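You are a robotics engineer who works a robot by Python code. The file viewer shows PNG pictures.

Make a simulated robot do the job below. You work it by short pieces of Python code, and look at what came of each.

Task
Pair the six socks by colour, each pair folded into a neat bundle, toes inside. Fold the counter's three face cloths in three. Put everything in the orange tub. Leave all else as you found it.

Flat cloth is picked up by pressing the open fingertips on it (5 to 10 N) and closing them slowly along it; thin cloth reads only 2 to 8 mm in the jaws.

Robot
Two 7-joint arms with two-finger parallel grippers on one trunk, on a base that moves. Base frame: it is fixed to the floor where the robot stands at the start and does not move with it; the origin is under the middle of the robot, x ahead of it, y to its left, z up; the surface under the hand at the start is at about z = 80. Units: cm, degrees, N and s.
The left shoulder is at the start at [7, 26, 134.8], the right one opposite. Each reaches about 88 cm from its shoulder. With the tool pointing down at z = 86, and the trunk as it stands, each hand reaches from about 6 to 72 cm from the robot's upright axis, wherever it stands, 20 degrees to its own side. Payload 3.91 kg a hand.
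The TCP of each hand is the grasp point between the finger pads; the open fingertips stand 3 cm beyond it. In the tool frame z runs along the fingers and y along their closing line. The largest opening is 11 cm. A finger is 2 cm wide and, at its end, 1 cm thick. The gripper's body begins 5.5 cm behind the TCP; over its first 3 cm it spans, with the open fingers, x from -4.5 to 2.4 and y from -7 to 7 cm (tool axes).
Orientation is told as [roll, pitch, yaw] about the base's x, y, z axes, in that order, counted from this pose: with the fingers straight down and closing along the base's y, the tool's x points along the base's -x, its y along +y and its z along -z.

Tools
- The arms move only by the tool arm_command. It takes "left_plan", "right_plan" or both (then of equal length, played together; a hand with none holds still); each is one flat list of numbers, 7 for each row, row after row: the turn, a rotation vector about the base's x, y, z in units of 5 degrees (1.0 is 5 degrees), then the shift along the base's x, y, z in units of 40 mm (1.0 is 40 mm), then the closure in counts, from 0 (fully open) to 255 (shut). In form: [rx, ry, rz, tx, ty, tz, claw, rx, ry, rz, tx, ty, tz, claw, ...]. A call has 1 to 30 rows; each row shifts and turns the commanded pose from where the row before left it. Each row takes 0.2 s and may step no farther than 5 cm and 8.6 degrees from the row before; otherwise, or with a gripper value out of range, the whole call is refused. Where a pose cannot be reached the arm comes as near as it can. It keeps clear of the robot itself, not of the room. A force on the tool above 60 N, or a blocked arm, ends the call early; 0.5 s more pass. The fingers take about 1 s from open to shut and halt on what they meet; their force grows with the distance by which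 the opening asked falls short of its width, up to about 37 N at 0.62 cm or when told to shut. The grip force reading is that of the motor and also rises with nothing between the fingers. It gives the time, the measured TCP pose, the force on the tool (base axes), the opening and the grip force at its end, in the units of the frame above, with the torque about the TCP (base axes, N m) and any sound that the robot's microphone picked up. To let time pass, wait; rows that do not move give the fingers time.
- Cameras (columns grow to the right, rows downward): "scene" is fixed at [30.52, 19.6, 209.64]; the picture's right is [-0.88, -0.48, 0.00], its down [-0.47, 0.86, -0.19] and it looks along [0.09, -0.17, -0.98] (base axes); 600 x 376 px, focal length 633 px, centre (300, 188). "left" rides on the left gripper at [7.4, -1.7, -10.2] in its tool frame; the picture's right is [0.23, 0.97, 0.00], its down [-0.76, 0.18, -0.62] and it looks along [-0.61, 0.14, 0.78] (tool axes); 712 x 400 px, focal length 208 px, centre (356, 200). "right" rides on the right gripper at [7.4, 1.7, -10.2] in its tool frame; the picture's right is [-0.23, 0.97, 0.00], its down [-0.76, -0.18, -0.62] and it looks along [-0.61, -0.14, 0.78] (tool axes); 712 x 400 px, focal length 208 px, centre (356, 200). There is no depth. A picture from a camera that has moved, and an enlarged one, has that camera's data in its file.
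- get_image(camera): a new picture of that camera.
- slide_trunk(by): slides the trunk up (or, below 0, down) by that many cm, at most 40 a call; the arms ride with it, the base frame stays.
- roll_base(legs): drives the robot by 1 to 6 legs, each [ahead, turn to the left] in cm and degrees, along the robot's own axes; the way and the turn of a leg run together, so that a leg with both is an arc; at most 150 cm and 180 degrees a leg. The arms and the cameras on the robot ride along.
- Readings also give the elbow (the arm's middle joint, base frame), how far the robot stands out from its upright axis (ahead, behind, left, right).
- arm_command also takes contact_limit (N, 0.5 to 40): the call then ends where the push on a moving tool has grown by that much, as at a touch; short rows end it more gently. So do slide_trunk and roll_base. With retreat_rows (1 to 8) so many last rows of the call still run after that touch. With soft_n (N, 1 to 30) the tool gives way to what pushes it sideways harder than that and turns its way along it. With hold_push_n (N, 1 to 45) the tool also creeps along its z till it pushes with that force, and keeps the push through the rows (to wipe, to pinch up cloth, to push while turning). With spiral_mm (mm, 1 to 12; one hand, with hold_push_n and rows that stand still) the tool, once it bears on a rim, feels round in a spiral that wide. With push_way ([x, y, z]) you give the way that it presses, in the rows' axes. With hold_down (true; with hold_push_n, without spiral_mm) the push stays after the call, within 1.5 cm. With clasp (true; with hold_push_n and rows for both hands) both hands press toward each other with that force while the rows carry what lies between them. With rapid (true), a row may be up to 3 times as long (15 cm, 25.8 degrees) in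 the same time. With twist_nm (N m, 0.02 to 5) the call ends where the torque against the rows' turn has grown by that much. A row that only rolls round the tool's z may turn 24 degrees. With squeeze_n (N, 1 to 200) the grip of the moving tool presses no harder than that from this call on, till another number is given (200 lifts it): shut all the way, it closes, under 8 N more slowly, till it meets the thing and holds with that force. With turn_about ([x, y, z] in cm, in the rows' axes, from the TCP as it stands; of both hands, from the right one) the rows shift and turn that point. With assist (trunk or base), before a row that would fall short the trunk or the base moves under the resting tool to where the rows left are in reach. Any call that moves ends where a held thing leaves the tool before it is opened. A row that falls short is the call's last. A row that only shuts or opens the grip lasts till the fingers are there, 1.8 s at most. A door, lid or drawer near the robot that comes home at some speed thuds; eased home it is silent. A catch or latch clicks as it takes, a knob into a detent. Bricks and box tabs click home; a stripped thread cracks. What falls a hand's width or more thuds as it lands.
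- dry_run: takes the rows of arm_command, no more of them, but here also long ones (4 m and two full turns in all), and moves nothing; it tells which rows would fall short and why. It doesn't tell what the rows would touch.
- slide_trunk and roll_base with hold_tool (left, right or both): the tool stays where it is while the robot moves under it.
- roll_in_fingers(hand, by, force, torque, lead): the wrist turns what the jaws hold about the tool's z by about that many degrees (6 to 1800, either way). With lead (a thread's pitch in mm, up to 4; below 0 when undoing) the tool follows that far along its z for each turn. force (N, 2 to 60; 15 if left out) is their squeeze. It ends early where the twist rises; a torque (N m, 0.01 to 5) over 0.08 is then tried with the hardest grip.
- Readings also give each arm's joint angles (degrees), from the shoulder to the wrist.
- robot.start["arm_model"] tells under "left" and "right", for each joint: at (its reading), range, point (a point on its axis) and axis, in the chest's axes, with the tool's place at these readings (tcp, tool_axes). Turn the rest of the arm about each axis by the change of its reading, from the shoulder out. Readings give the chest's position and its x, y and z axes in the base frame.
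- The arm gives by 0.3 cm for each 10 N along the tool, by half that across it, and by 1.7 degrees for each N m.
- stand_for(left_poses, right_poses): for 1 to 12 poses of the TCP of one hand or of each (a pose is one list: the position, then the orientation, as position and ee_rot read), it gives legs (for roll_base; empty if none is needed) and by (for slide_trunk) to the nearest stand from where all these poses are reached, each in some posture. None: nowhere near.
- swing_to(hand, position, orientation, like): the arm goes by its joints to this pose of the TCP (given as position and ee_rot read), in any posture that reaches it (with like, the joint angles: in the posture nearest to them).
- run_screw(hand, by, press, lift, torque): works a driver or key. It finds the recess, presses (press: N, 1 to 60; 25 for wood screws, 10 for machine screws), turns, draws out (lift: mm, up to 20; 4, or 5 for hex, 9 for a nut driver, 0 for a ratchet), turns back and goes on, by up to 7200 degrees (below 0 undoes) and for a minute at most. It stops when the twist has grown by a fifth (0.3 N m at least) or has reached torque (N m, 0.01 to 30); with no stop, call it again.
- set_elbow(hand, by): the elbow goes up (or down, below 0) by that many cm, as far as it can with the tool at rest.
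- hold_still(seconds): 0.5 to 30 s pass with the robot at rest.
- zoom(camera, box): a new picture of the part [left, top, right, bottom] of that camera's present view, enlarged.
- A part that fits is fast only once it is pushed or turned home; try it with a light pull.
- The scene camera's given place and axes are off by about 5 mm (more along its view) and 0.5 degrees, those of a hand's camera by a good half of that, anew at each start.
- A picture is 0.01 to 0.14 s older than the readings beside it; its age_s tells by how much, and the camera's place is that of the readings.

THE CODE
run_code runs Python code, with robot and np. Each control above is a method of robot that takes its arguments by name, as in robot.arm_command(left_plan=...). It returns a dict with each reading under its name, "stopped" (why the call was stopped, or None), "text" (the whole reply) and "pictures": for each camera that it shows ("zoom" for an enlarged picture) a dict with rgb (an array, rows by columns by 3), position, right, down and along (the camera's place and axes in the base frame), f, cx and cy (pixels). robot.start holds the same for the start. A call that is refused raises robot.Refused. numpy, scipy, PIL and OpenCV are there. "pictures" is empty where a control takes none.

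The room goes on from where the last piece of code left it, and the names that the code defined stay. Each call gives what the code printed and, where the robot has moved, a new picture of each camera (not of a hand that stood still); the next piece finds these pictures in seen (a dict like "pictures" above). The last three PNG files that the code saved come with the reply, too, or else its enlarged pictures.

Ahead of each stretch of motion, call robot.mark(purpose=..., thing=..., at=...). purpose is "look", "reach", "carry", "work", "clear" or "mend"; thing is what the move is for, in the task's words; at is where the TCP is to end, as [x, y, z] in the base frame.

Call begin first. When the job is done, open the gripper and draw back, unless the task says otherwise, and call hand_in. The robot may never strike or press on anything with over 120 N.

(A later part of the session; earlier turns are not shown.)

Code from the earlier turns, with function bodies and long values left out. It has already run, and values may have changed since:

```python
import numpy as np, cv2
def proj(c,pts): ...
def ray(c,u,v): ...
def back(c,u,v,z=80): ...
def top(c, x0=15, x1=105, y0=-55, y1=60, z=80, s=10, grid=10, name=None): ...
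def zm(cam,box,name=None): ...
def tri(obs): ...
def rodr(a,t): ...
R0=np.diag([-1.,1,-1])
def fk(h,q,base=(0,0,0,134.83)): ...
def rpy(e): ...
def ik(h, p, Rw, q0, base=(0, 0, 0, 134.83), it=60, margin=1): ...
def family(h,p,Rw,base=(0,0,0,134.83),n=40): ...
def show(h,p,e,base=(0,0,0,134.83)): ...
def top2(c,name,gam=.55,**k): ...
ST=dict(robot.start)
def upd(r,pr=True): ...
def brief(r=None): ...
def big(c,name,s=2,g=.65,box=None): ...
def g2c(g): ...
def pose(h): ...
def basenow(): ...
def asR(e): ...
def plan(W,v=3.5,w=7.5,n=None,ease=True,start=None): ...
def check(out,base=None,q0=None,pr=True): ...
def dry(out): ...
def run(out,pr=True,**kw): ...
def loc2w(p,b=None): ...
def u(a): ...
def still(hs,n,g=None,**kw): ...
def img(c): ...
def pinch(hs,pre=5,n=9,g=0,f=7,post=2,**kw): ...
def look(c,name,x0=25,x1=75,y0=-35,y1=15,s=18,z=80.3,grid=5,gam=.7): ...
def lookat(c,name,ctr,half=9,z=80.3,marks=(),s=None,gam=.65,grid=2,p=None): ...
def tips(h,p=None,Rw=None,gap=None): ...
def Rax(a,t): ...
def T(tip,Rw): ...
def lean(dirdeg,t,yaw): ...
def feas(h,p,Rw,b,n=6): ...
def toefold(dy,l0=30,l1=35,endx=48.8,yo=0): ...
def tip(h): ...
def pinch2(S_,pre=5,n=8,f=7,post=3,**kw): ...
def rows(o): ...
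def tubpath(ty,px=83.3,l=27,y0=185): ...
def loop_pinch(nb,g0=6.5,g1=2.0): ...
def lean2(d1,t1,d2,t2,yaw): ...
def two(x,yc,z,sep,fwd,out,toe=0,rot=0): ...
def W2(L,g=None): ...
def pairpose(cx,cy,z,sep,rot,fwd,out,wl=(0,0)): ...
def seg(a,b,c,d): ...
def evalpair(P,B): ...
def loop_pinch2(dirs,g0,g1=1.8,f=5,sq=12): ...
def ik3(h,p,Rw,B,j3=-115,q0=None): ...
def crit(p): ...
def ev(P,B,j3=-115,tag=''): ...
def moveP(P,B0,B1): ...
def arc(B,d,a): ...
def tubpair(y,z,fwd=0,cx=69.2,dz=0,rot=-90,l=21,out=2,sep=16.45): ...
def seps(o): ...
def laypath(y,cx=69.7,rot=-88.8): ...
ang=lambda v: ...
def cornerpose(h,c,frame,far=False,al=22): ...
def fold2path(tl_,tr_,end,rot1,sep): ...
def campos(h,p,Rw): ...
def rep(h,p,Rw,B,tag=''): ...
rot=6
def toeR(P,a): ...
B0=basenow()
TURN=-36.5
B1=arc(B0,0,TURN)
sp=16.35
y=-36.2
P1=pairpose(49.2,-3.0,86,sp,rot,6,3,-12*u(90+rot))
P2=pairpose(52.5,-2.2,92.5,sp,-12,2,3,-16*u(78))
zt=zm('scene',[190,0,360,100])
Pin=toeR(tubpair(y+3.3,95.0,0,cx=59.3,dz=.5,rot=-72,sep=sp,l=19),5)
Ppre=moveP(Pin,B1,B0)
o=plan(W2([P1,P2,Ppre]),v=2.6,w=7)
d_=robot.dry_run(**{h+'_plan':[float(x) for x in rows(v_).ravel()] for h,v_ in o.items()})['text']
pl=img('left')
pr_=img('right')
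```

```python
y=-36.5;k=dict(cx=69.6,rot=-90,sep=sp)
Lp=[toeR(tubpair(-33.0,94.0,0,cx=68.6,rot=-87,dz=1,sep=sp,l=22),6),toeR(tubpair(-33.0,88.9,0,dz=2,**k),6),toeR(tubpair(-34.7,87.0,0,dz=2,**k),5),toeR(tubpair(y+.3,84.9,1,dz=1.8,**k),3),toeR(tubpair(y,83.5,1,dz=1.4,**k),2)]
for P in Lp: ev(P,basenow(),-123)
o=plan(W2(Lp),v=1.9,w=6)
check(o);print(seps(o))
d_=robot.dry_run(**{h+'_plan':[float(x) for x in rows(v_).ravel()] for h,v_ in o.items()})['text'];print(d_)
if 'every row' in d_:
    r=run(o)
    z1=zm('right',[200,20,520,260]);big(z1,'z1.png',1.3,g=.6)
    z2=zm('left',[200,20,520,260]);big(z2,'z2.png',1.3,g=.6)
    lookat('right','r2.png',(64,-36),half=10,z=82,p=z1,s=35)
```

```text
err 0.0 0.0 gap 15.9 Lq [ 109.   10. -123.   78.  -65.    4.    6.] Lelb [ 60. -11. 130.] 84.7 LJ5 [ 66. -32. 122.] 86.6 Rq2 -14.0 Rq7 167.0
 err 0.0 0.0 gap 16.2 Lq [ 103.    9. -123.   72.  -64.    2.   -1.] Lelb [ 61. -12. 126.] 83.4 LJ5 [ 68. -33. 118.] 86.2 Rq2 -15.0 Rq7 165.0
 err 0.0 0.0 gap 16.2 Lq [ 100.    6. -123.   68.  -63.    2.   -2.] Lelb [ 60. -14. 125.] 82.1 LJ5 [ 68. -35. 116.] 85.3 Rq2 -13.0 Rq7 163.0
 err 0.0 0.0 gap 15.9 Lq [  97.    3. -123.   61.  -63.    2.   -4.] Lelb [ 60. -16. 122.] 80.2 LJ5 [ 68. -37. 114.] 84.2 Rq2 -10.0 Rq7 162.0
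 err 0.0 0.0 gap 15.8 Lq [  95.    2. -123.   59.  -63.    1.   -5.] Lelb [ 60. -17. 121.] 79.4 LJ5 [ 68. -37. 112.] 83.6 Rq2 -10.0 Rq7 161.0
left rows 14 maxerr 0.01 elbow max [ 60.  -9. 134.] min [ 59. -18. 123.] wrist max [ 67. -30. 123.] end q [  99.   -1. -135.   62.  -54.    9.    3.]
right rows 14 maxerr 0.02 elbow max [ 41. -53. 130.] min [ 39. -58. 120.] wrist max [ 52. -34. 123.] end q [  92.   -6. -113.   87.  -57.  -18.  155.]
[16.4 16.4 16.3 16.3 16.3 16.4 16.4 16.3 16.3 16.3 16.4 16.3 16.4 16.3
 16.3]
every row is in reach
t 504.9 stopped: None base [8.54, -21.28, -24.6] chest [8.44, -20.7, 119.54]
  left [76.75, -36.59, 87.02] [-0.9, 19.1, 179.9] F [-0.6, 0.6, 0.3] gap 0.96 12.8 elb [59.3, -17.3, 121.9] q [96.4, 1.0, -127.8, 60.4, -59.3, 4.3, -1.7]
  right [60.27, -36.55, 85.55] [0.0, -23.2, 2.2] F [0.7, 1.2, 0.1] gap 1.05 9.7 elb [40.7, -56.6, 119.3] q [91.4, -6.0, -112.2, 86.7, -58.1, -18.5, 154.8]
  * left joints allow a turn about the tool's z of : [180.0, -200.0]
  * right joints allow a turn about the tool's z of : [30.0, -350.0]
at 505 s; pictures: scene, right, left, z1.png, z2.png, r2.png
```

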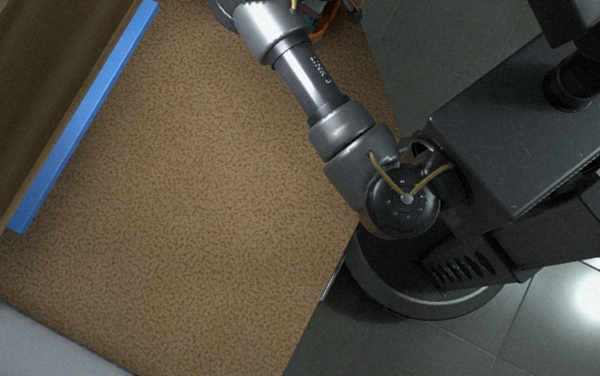

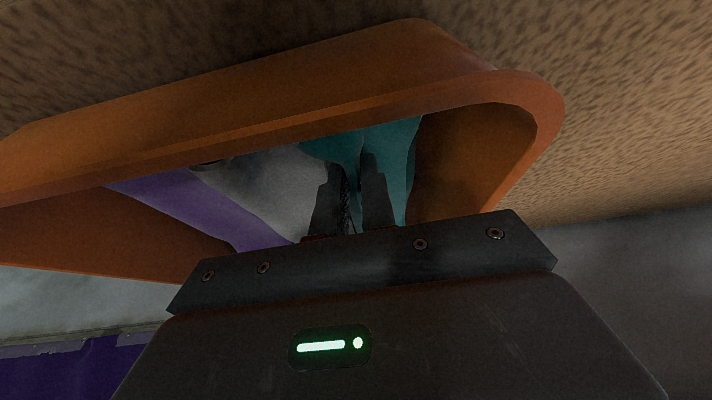

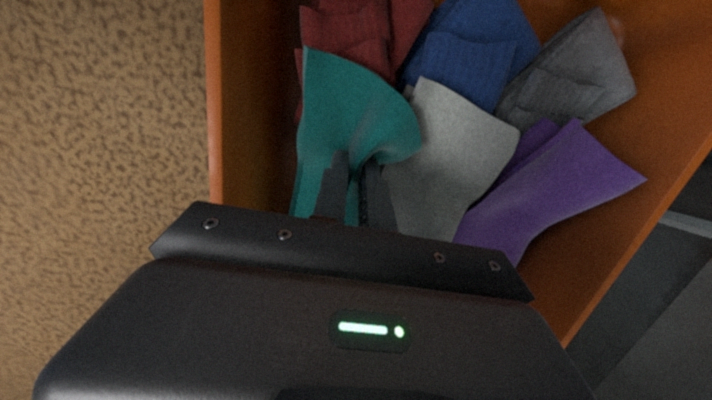

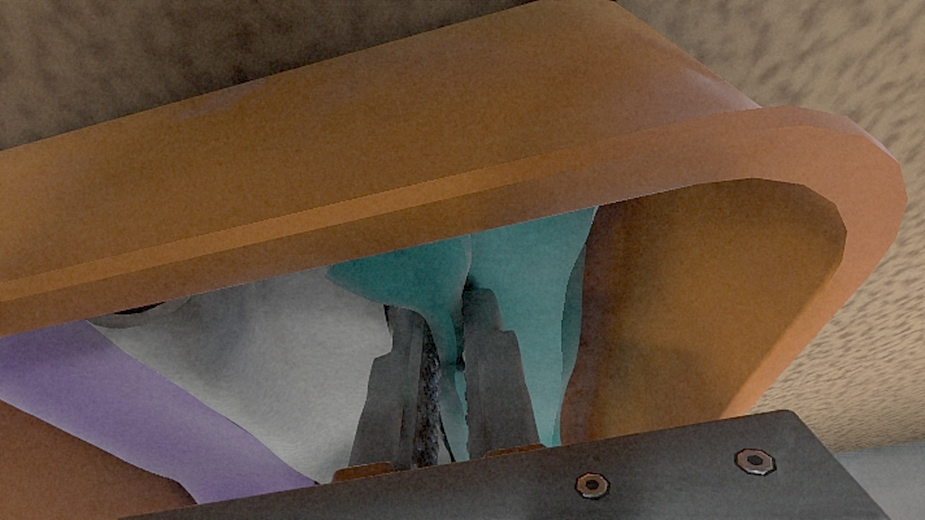

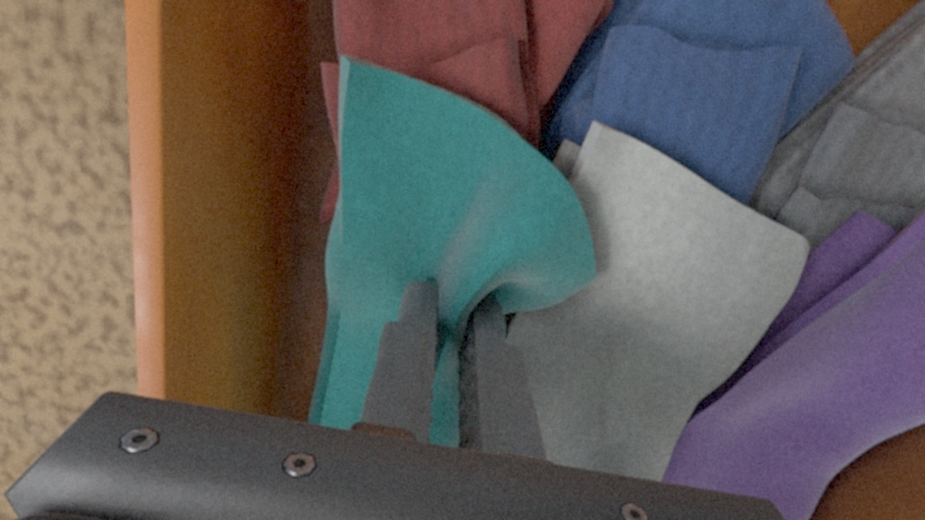

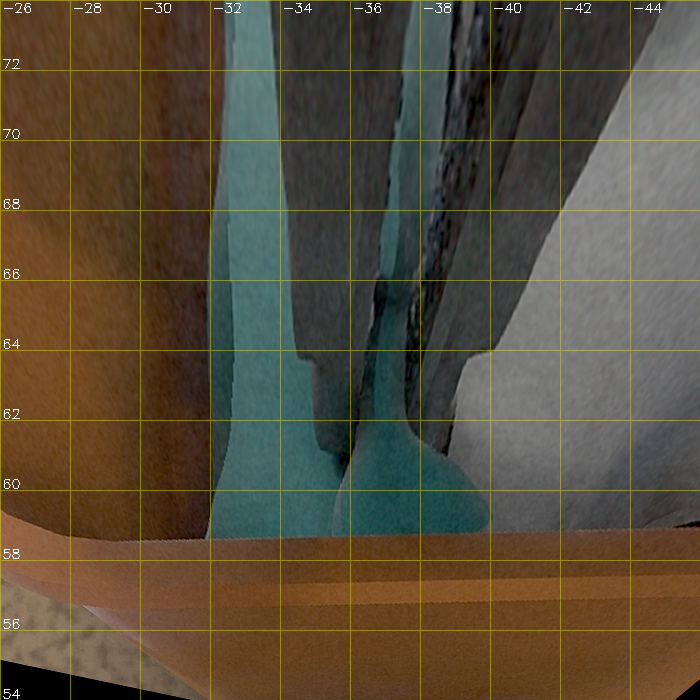

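```python
Lp=[toeR(tubpair(y,88.9,1,dz=1.0,cx=68,rot=-90,sep=sp),4),toeR(tubpair(y-1,92.5,0,cx=62.5,rot=-82,sep=17.5,l=19),4),tubpair(y-1.5,93.5,0,dz=0,cx=58,rot=-70,sep=19,l=15,out=3)]
for P in Lp: ev(P,basenow(),-123)
robot.mark(purpose='clear',thing='folded teal face cloth',at=[float(x) for x in Lp[-1][0][0]])
r=run(plan(W2([toeR(tubpair(y,83.9,1,dz=1.2,**k),2)],[5.0]),n=4,ease=False),pr=False,squeeze_n=200)
print(r['stopped'])
o=plan(W2(Lp,[5,5.5,6]),v=2.6);check(o)
d_=robot.dry_run(**{h+'_plan':[float(x) for x in rows(v_).ravel()] for h,v_ in o.items()})['text'];print(d_)
if 'every row' in d_: r=run(o)
pr_=img('right');big(pr_,'r.png',2,g=.55)
pl=img('left');big(pl,'l.png',2,g=.6)
lookat('left','l2.png',(73,-43),half=21,z=82,p=pl,s=22,gam=.6)
```

```text
err 0.0 0.0 gap 16.0 Lq [ 102.    3. -123.   67.  -65.    4.    0.] Lelb [ 59. -16. 126.] 81.6 LJ5 [ 66. -37. 117.] 84.1 Rq2 -9.0 Rq7 166.0
 err 0.0 0.0 gap 17.0 Lq [ 108.    5. -123.   82.  -64.    6.   19.] Lelb [ 59. -15. 130.] 83.3 LJ5 [ 62. -36. 121.] 81.5 Rq2 -5.0 Rq7 167.0
 err 0.0 0.0 gap 19.0 Lq [ 112.    8. -123.   92.  -62.    9.   38.] Lelb [ 59. -13. 132.] 84.4 LJ5 [ 60. -34. 122.] 80.1 Rq2 0.0 Rq7 162.0
None
left rows 9 maxerr 0.02 elbow max [ 60. -12. 129.] min [ 59. -17. 122.] wrist max [ 67. -34. 122.] end q [ 106.   10. -113.   90.  -72.    4.   34.]
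right rows 9 maxerr 0.01 elbow max [ 41. -57. 129.] min [ 37. -64. 120.] wrist max [ 52. -38. 122.] end q [ 106.    6. -105.  120.  -69.  -10.  159.]
every row is in reach
t 508.5 stopped: None base [8.54, -21.28, -24.6] chest [8.42, -20.72, 119.48]
  left [66.39, -34.7, 96.51] [5.1, 11.0, -159.7] F [0.0, 0.1, 0.4] gap 6.03 0.0 elb [60.2, -11.8, 129.8] q [107.7, 9.7, -114.7, 90.2, -70.4, 5.4, 34.0]
  right [48.15, -41.29, 96.34] [-5.4, -17.1, 20.7] F [0.1, 1.0, -0.5] gap 6.03 0.0 elb [36.8, -63.4, 129.7] q [106.8, 6.1, -105.6, 120.6, -68.5, -10.3, 159.1]
  * left joints allow a turn about the tool's z of : [220.0, -140.0]
  * right joints allow a turn about the tool's z of : [10.0, -330.0]
at 509 s; pictures: scene, right, left, r.png, l.png, l2.png
```

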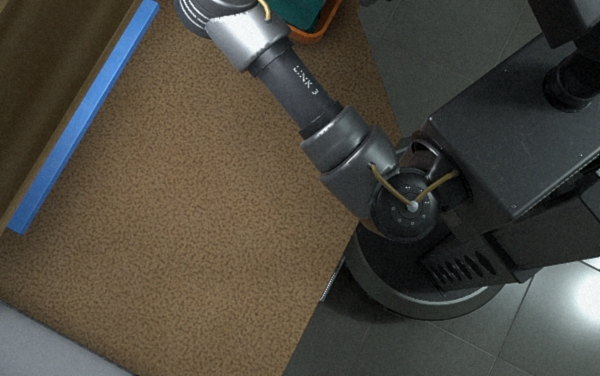

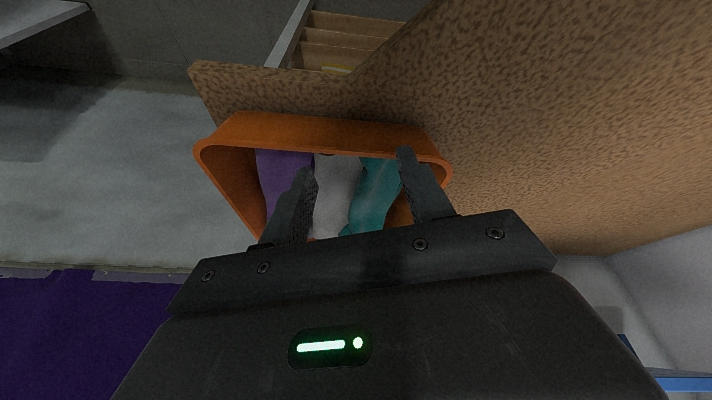

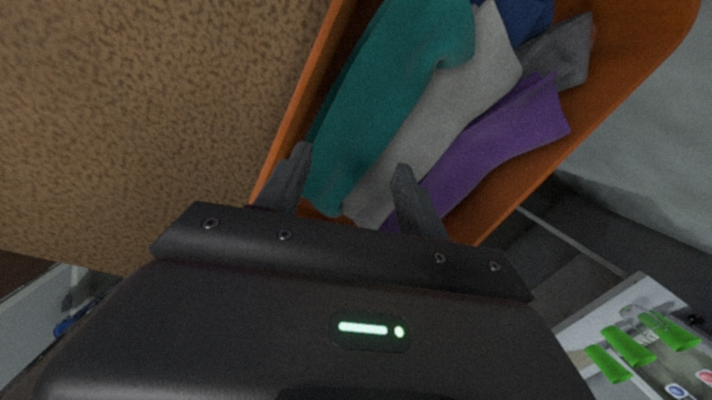

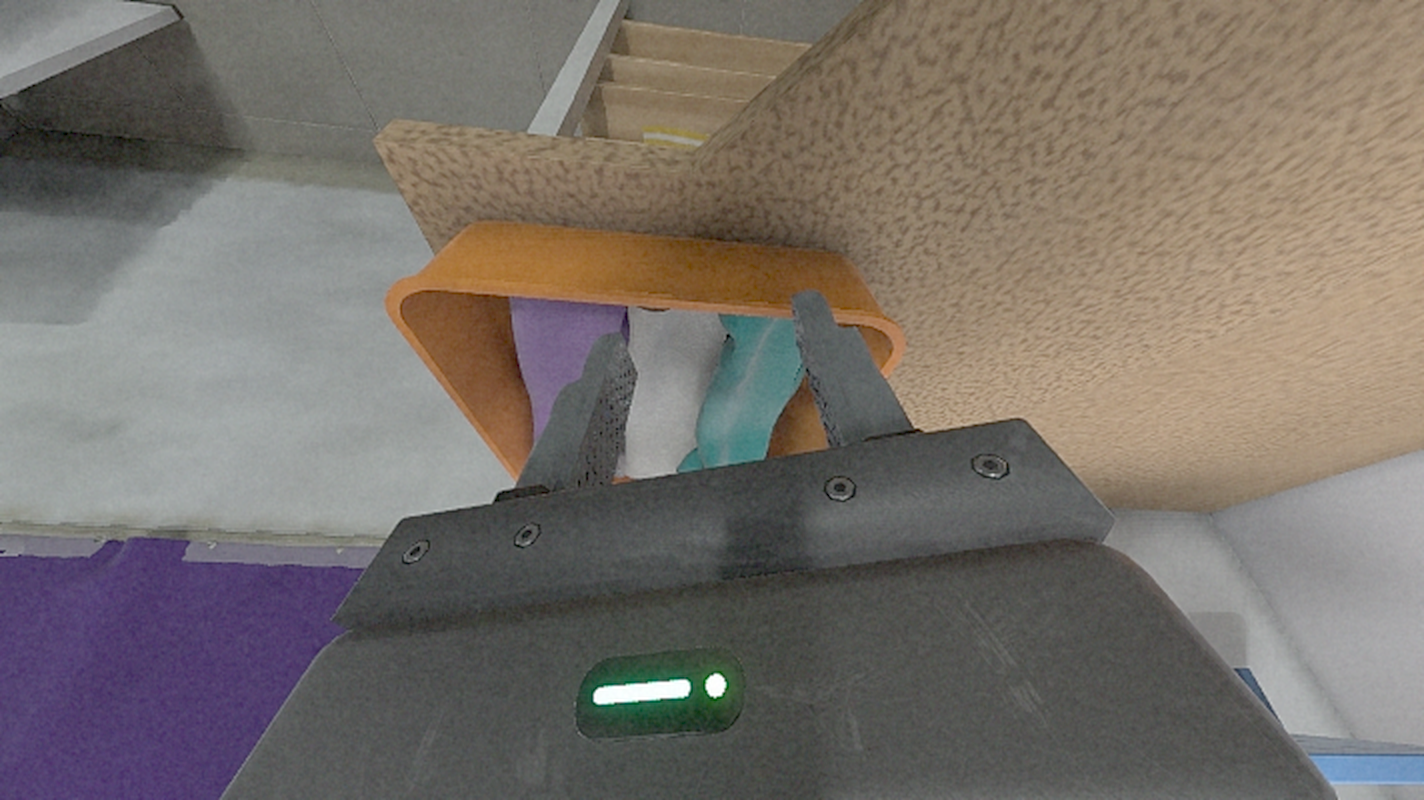

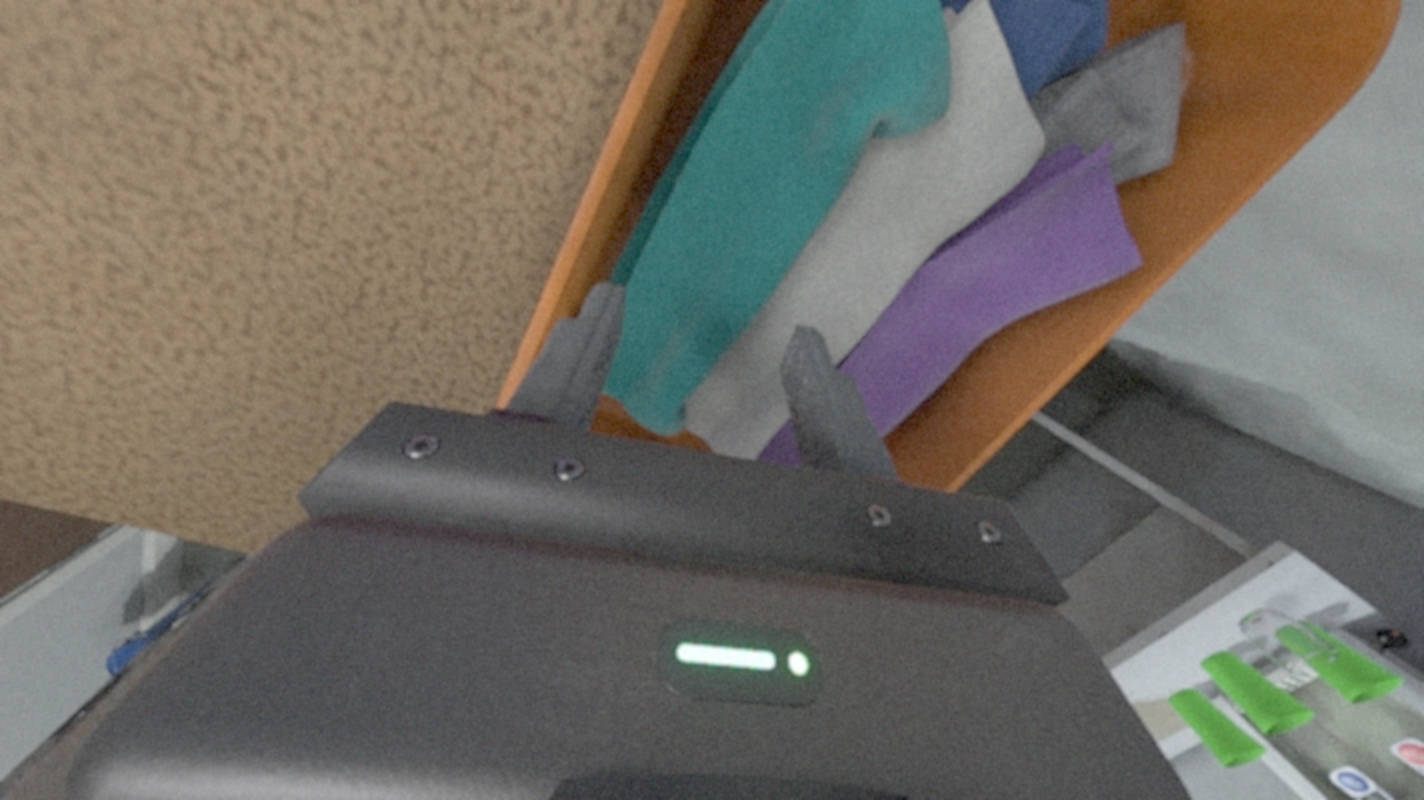

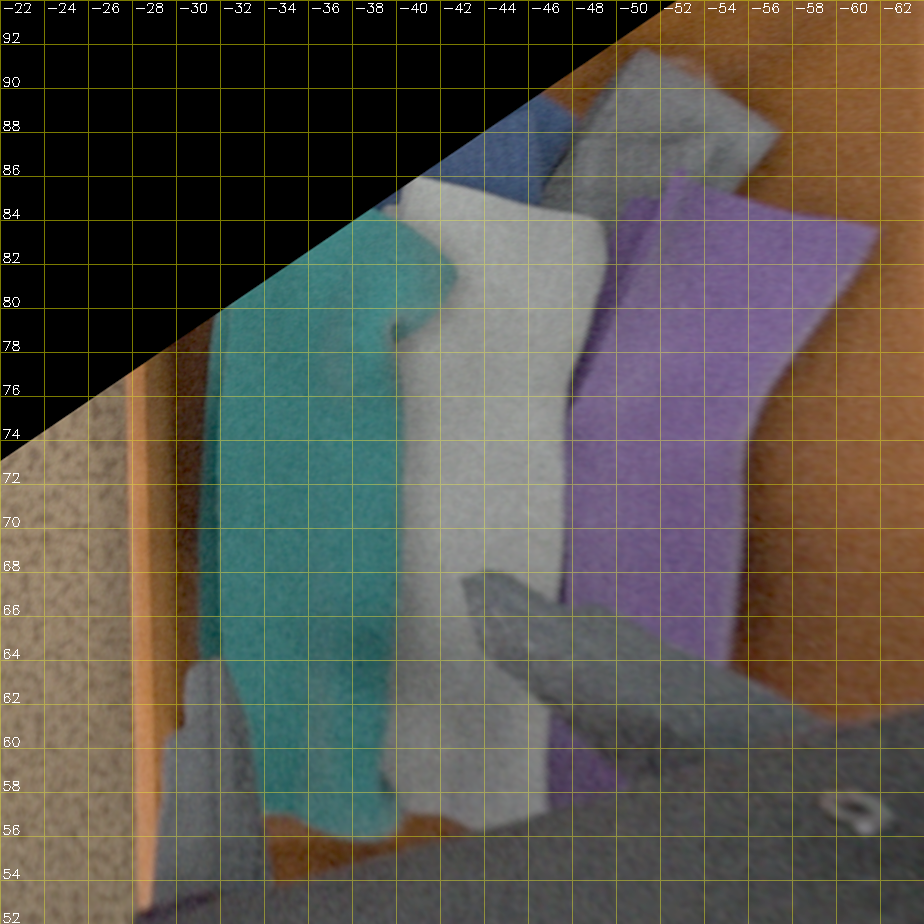

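```python
z1=zm('left',[330,0,560,130]);big(z1,'z1.png',1.5,g=.55)
z2=zm('left',[270,110,420,240]);big(z2,'z2.png',1.4,g=.55)
z3=zm('right',[240,130,430,250]);big(z3,'z3.png',1.5,g=.55)
z4=zm('scene',[260,0,350,56])
```

```text
at 509 s; pictures: z1.png, z2.png, z3.png
```

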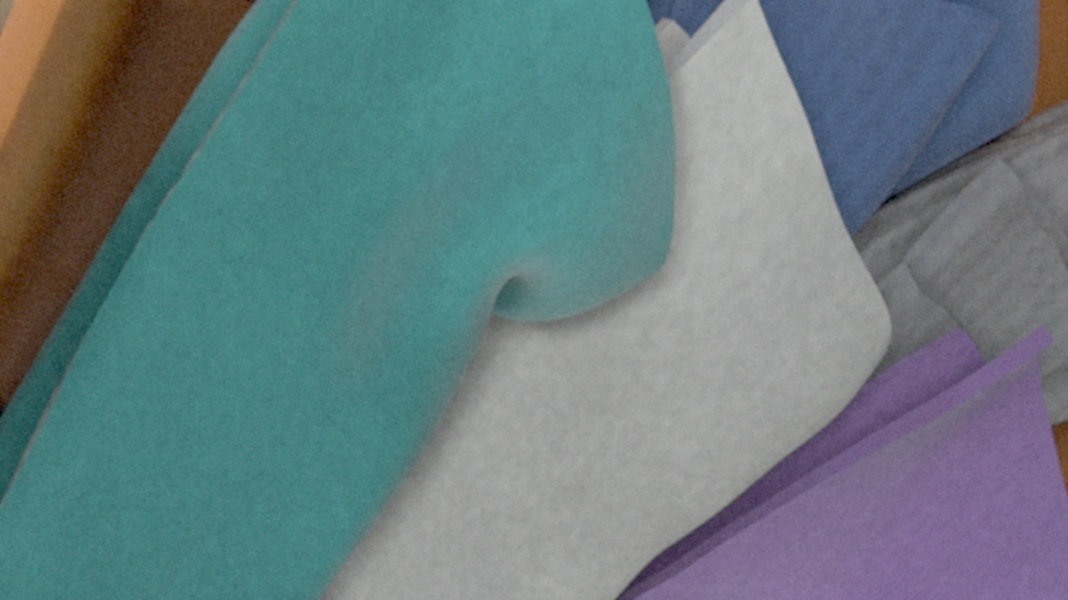

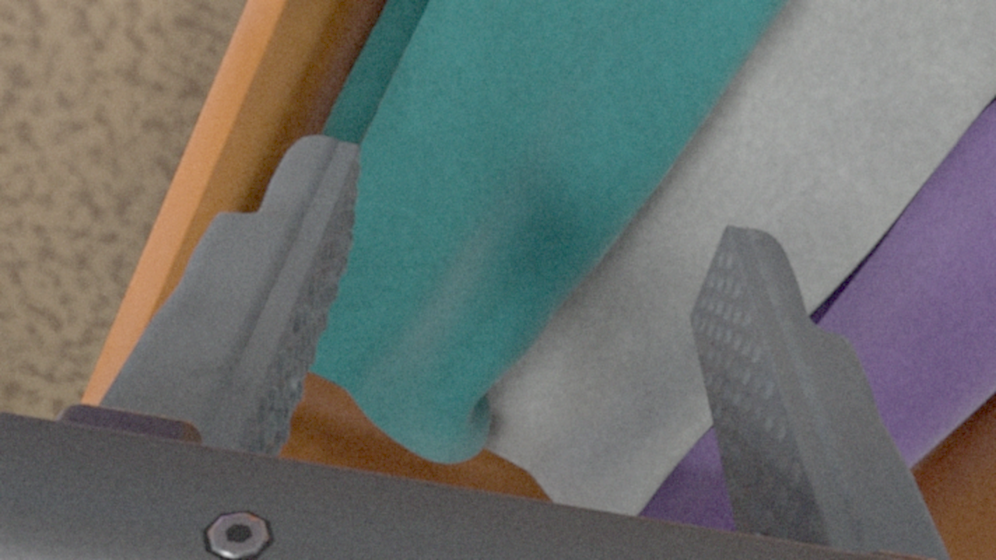

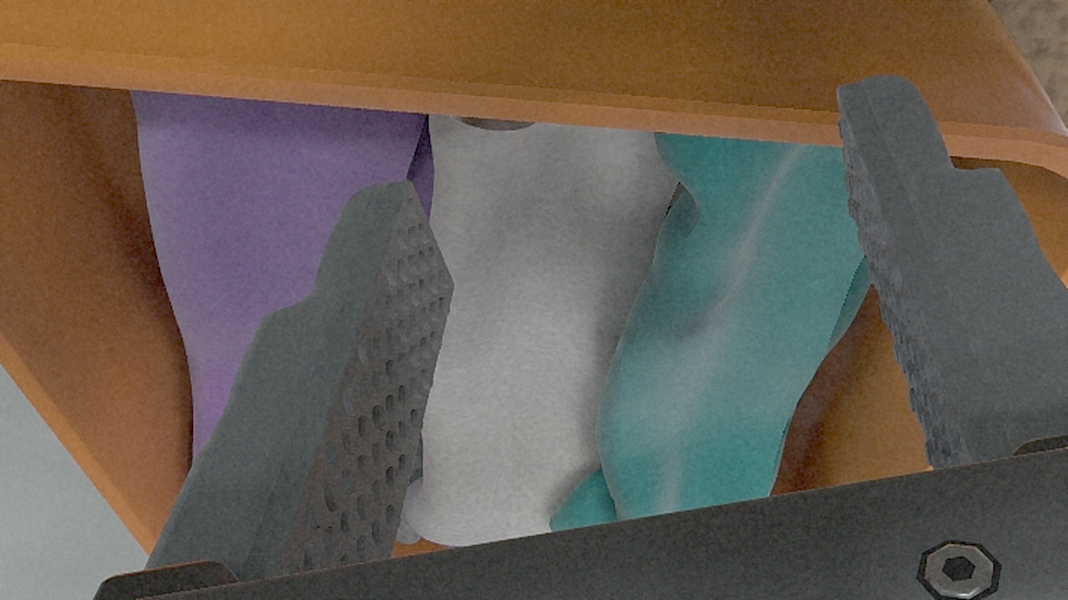

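```python
RLf=lean2(165,14,75,3,-140);RRf=lean2(160,14,-110,6,40)
for tl_,tr_ in [([56,-22,93.5],[44,-44,94]),([57,-26,94],[43,-45,94]),([55,-25,93],[42,-45,93])]:
    ev([(T(tl_,RLf),RLf),(T(tr_,RRf),RRf)],basenow(),-115)
    o=plan({'left':[(T(tl_,RLf),RLf,11)],'right':[(T(tr_,RRf),RRf,11)]},v=2.6);check(o);dry(o)
print(g2c(11))
```

```text
err 0.0 0.0 gap 25.5 Lq [ 113.   26. -115.  136.  -69.  -10.   81.] Lelb [ 61.  -1. 132.] 86.7 LJ5 [ 50. -20. 123.] 71.1 Rq2 9.0 Rq7 144.0
left rows 9 maxerr 0.01 elbow max [ 62.  -1. 130.] min [ 60. -12. 130.] wrist max [ 60. -19. 123.] end q [ 110.   27. -111.  136.  -73.   -9.   81.]
right rows 9 maxerr 0.0 elbow max [ 37. -63. 131.] min [ 35. -66. 130.] wrist max [ 41. -42. 123.] end q [ 109.   11. -106.  131.  -69.   -9.  144.]
dry: every row is in reach
 err 0.0 0.0 gap 24.0 Lq [ 113.   21. -115.  128.  -67.   -7.   79.] Lelb [ 61.  -4. 133.] 86.5 LJ5 [ 51. -23. 123.] 72.0 Rq2 10.0 Rq7 144.0
left rows 7 maxerr 0.02 elbow max [ 62.  -4. 130.] min [ 60. -12. 130.] wrist max [ 60. -23. 123.] end q [ 109.   22. -109.  128.  -73.   -7.   79.]
right rows 7 maxerr 0.01 elbow max [ 37. -63. 131.] min [ 34. -67. 130.] wrist max [ 41. -42. 123.] end q [ 109.   13. -106.  133.  -69.   -9.  144.]
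dry: every row is in reach
 err 0.0 0.0 gap 24.2 Lq [ 112.   20. -115.  133.  -68.  -10.   84.] Lelb [ 61.  -5. 132.] 86.4 LJ5 [ 49. -23. 122.] 69.8 Rq2 10.0 Rq7 146.0
left rows 8 maxerr 0.02 elbow max [ 62.  -4. 130.] min [ 60. -12. 130.] wrist max [ 60. -23. 123.] end q [ 109.   21. -110.  133.  -73.   -9.   84.]
right rows 8 maxerr 0.01 elbow max [ 37. -63. 130.] min [ 34. -67. 130.] wrist max [ 41. -42. 122.] end q [ 108.   13. -107.  135.  -69.  -12.  146.]
dry: every row is in reach
0.0
at 509 s; pictures: scene
```

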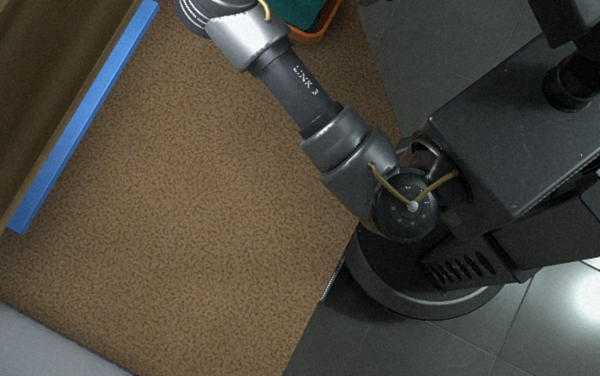

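```python
tl_,tr_=[56,-23,93.5],[43.5,-44.5,94]
o=plan({'left':[(T(tl_,RLf),RLf,11)],'right':[(T(tr_,RRf),RRf,11)]},v=2.6)
robot.mark(purpose='clear',thing='orange tub',at=[float(x) for x in T(tl_,RLf)])
r=run(o)
pl=img('left');big(pl,'l.png',2,g=.6)
pr_=img('right');big(pr_,'r.png',2,g=.55)
zt=zm('scene',[190,0,380,119]);big(zt,'s.png',1.6,g=.7)
```

```text
t 510.7 stopped: None base [8.54, -21.28, -24.6] chest [8.44, -20.71, 119.59]
  left [55.29, -22.6, 96.43] [13.3, 5.4, -139.4] F [-0.1, 0.4, 0.2] gap 10.74 0.0 elb [61.5, -2.0, 131.7] q [111.8, 24.6, -113.6, 134.7, -69.8, -9.5, 81.7]
  right [42.72, -44.51, 96.98] [-9.3, -12.0, 41.0] F [0.3, 1.2, -0.6] gap 11.01 0.1 elb [34.5, -66.7, 131.0] q [108.9, 11.9, -105.9, 132.1, -69.3, -9.1, 144.1]
  * left joints allow a turn about the tool's z of : [250.0, -90.0]
  * right joints allow a turn about the tool's z of : [20.0, -310.0]
at 511 s; pictures: scene, right, left, l.png, r.png, s.png
```

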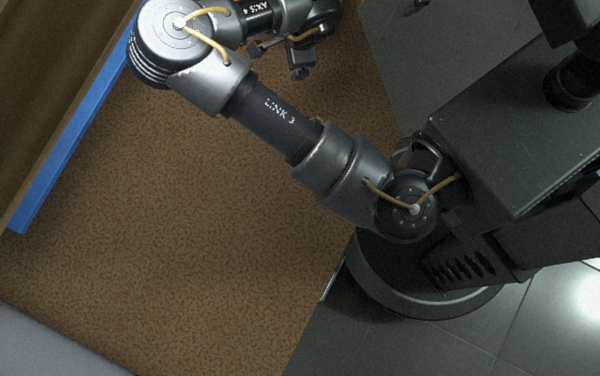

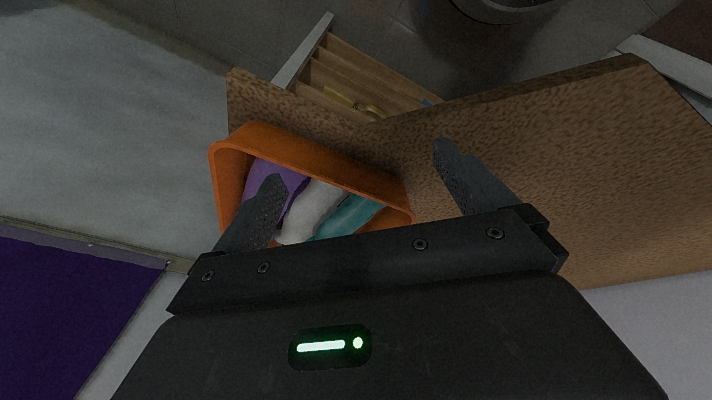

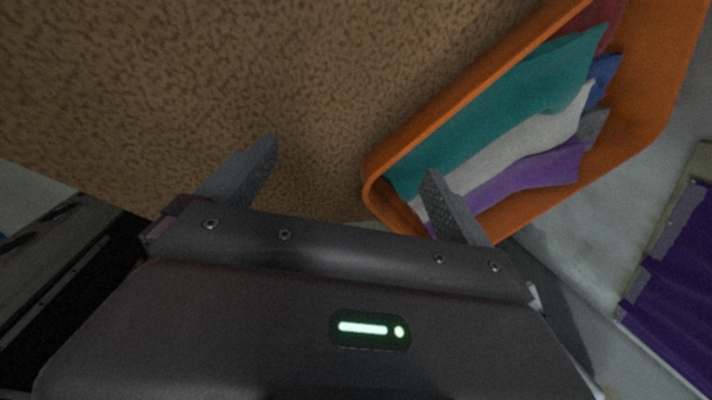

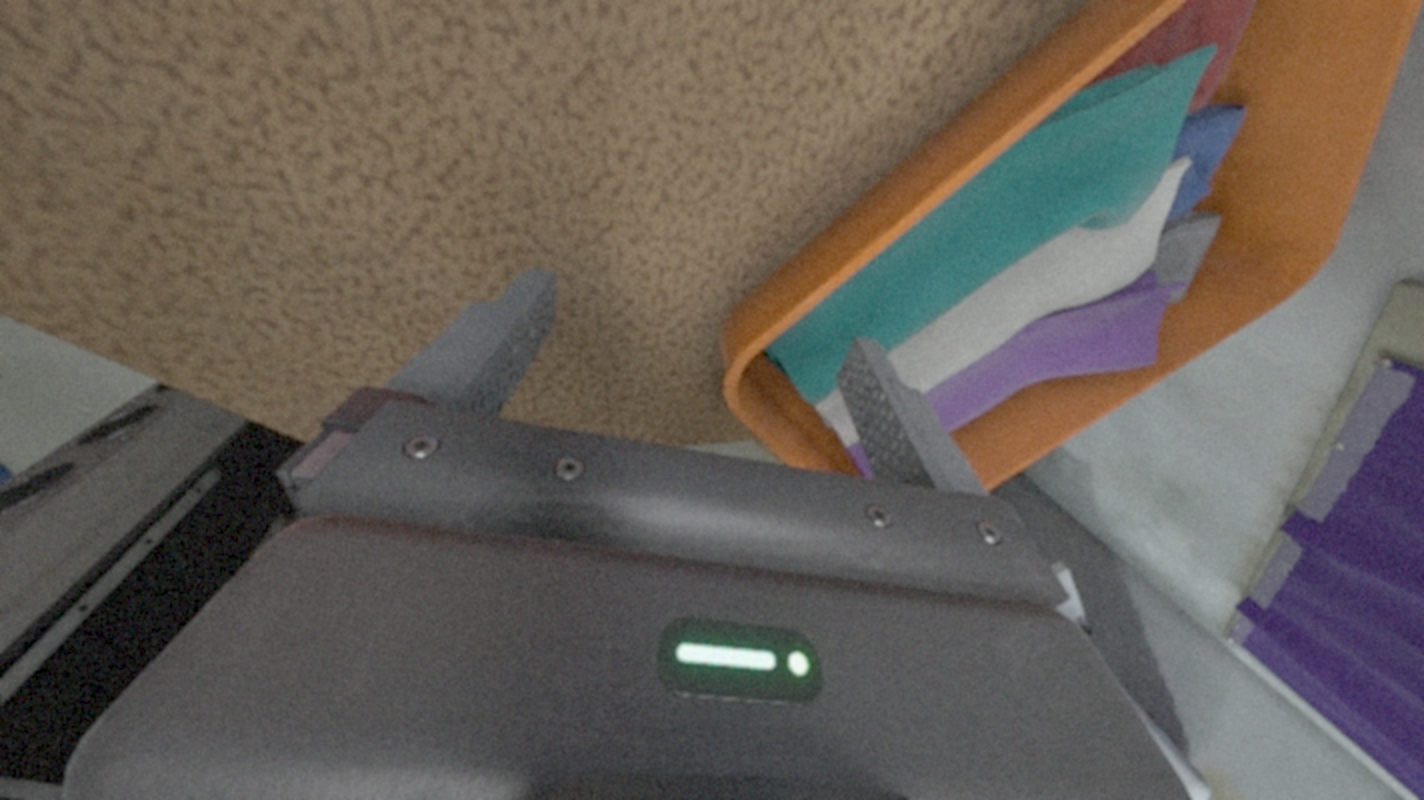

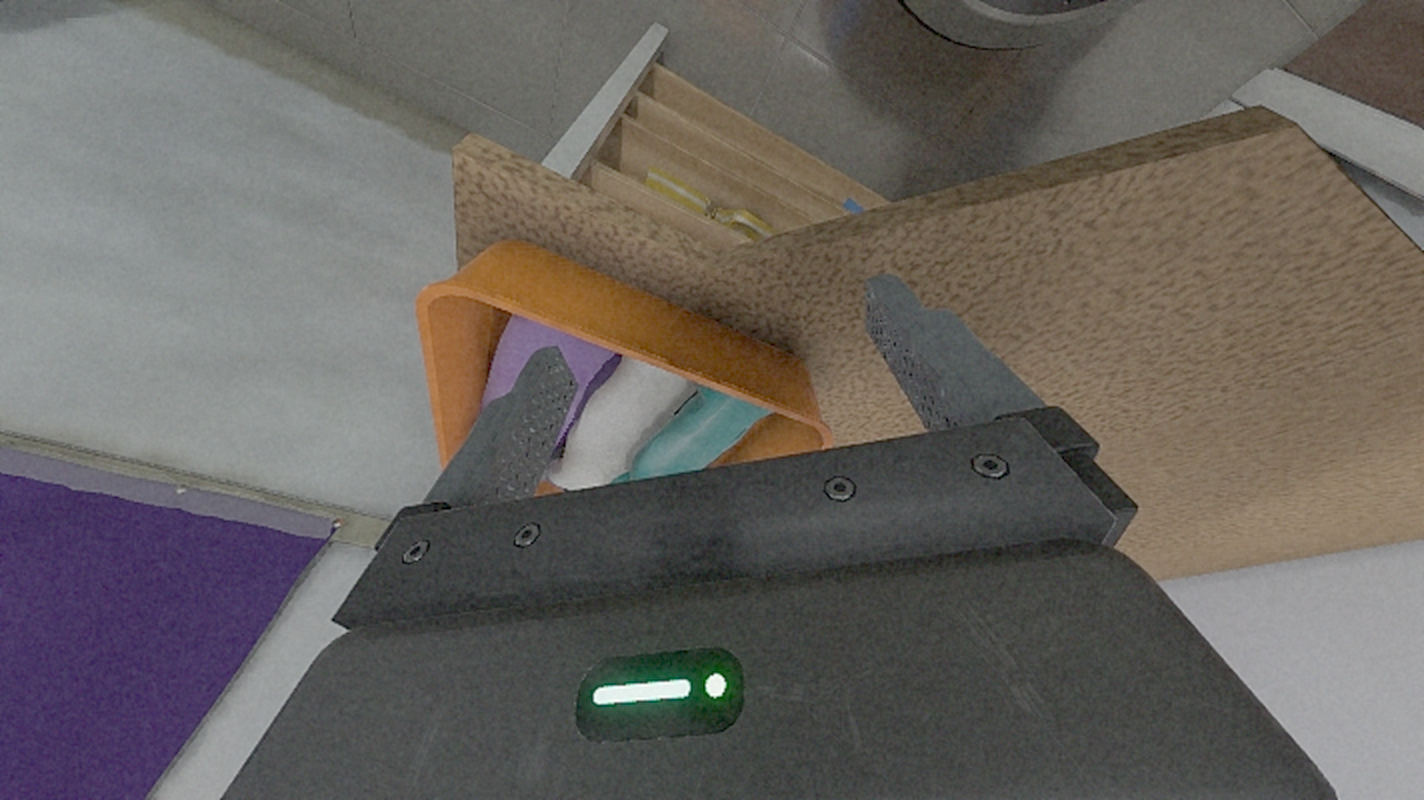

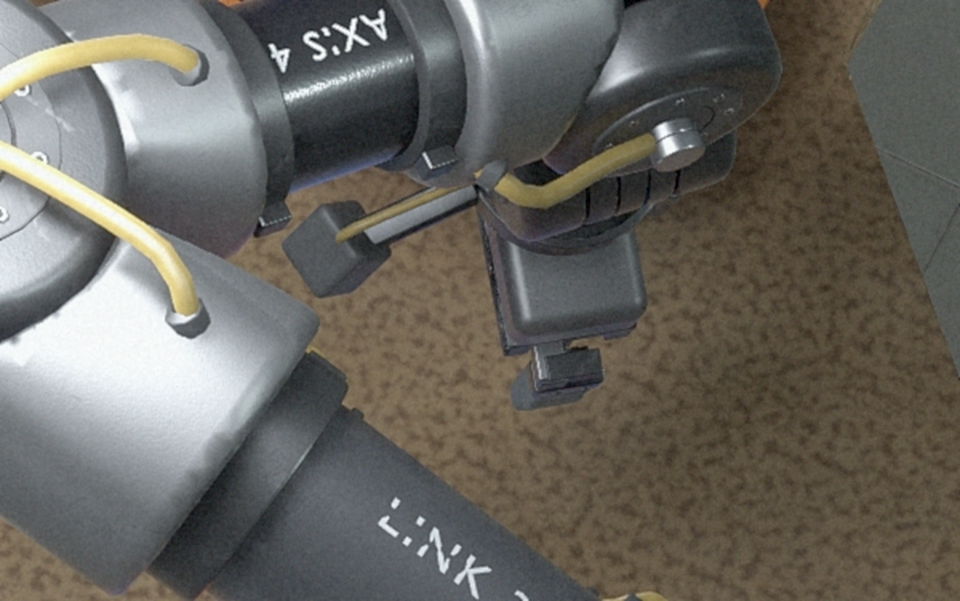

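```python
S0=robot.start['pictures'];print(S0.keys())
big(S0['right'],'r0.png',1.8,g=.55);big(S0['scene'],'s0.png',1.8,g=.7);big(S0['left'],'l0.png',1.8,g=.6)
print(robot.start['right_position'],robot.start['left_position'])
```

```text
dict_keys(['scene', 'right', 'left'])
[58.59, -27.03, 100.8] [57.45, 23.87, 92.32]
at 511 s; pictures: r0.png, s0.png, l0.png
```

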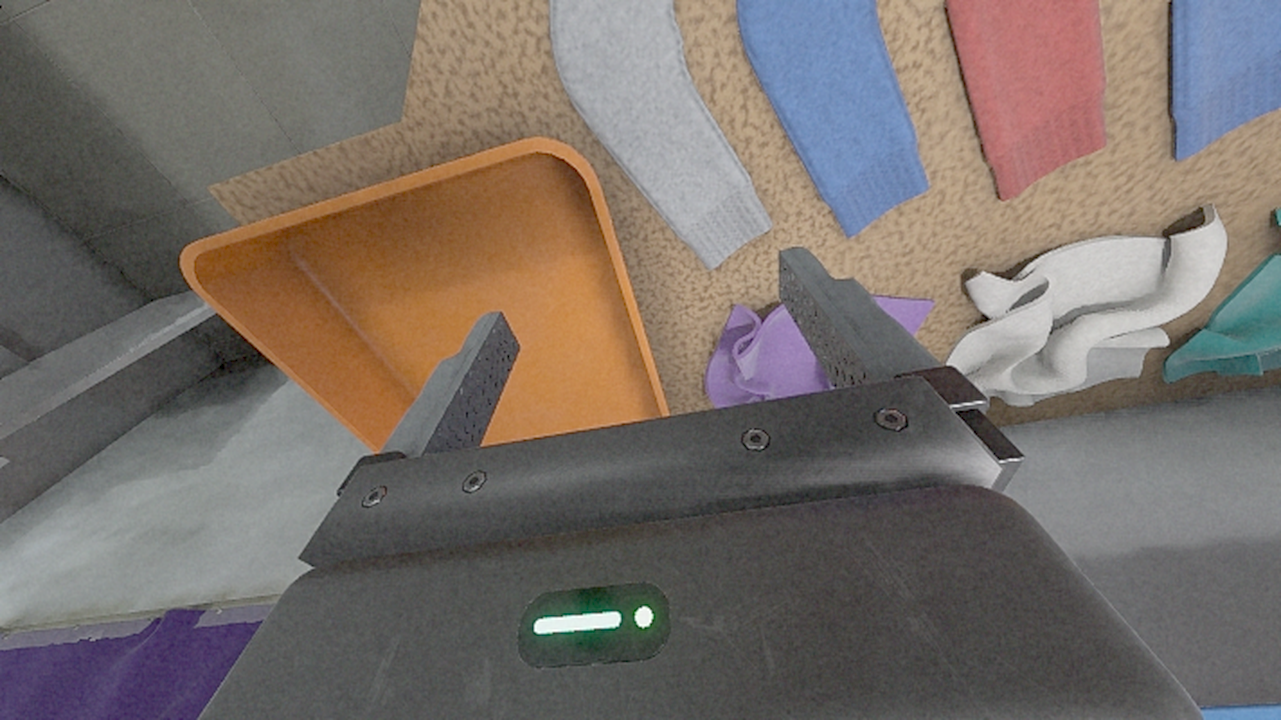

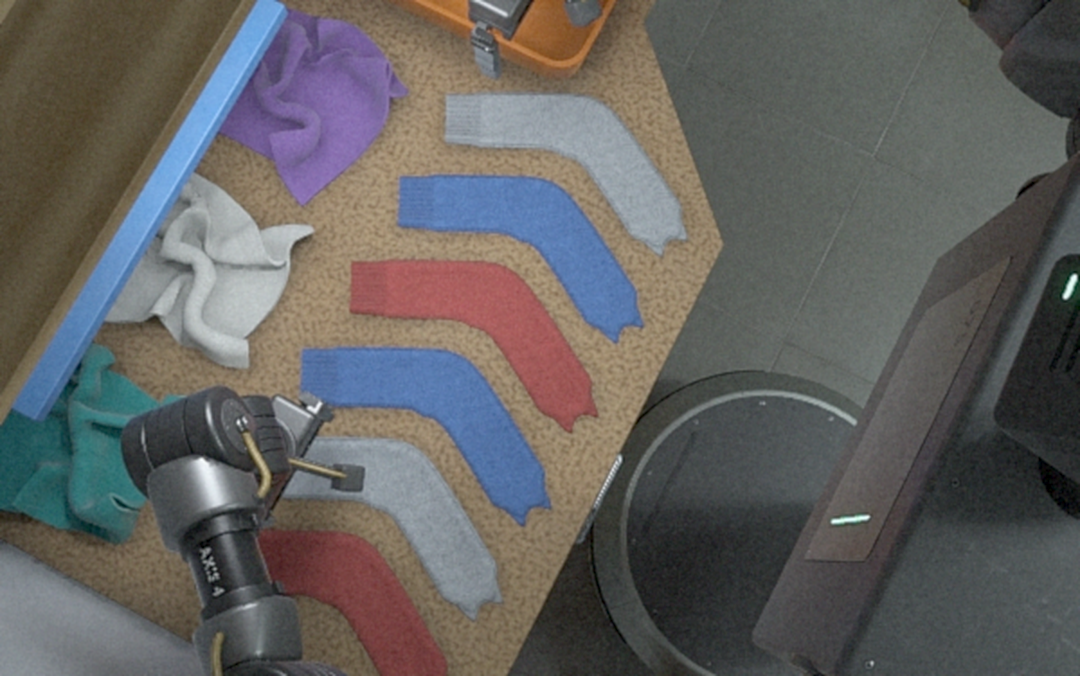

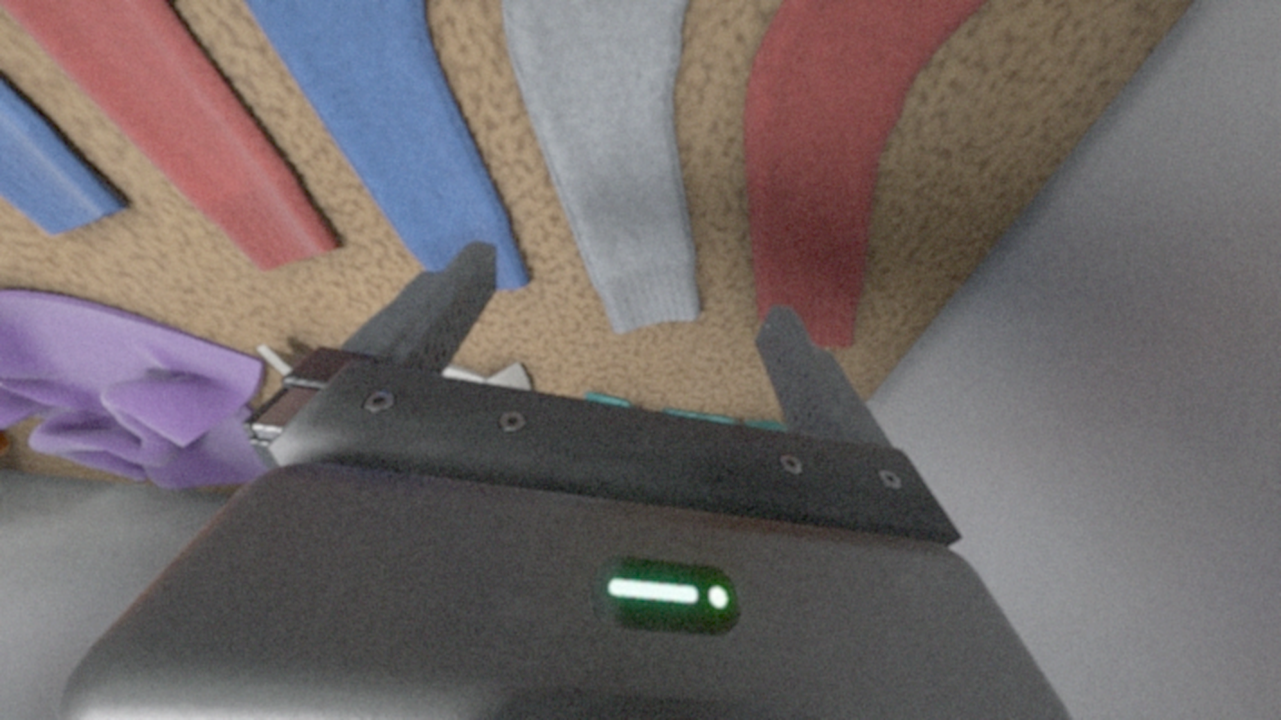

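Request:
hand_in()

```text
Handed in.
```

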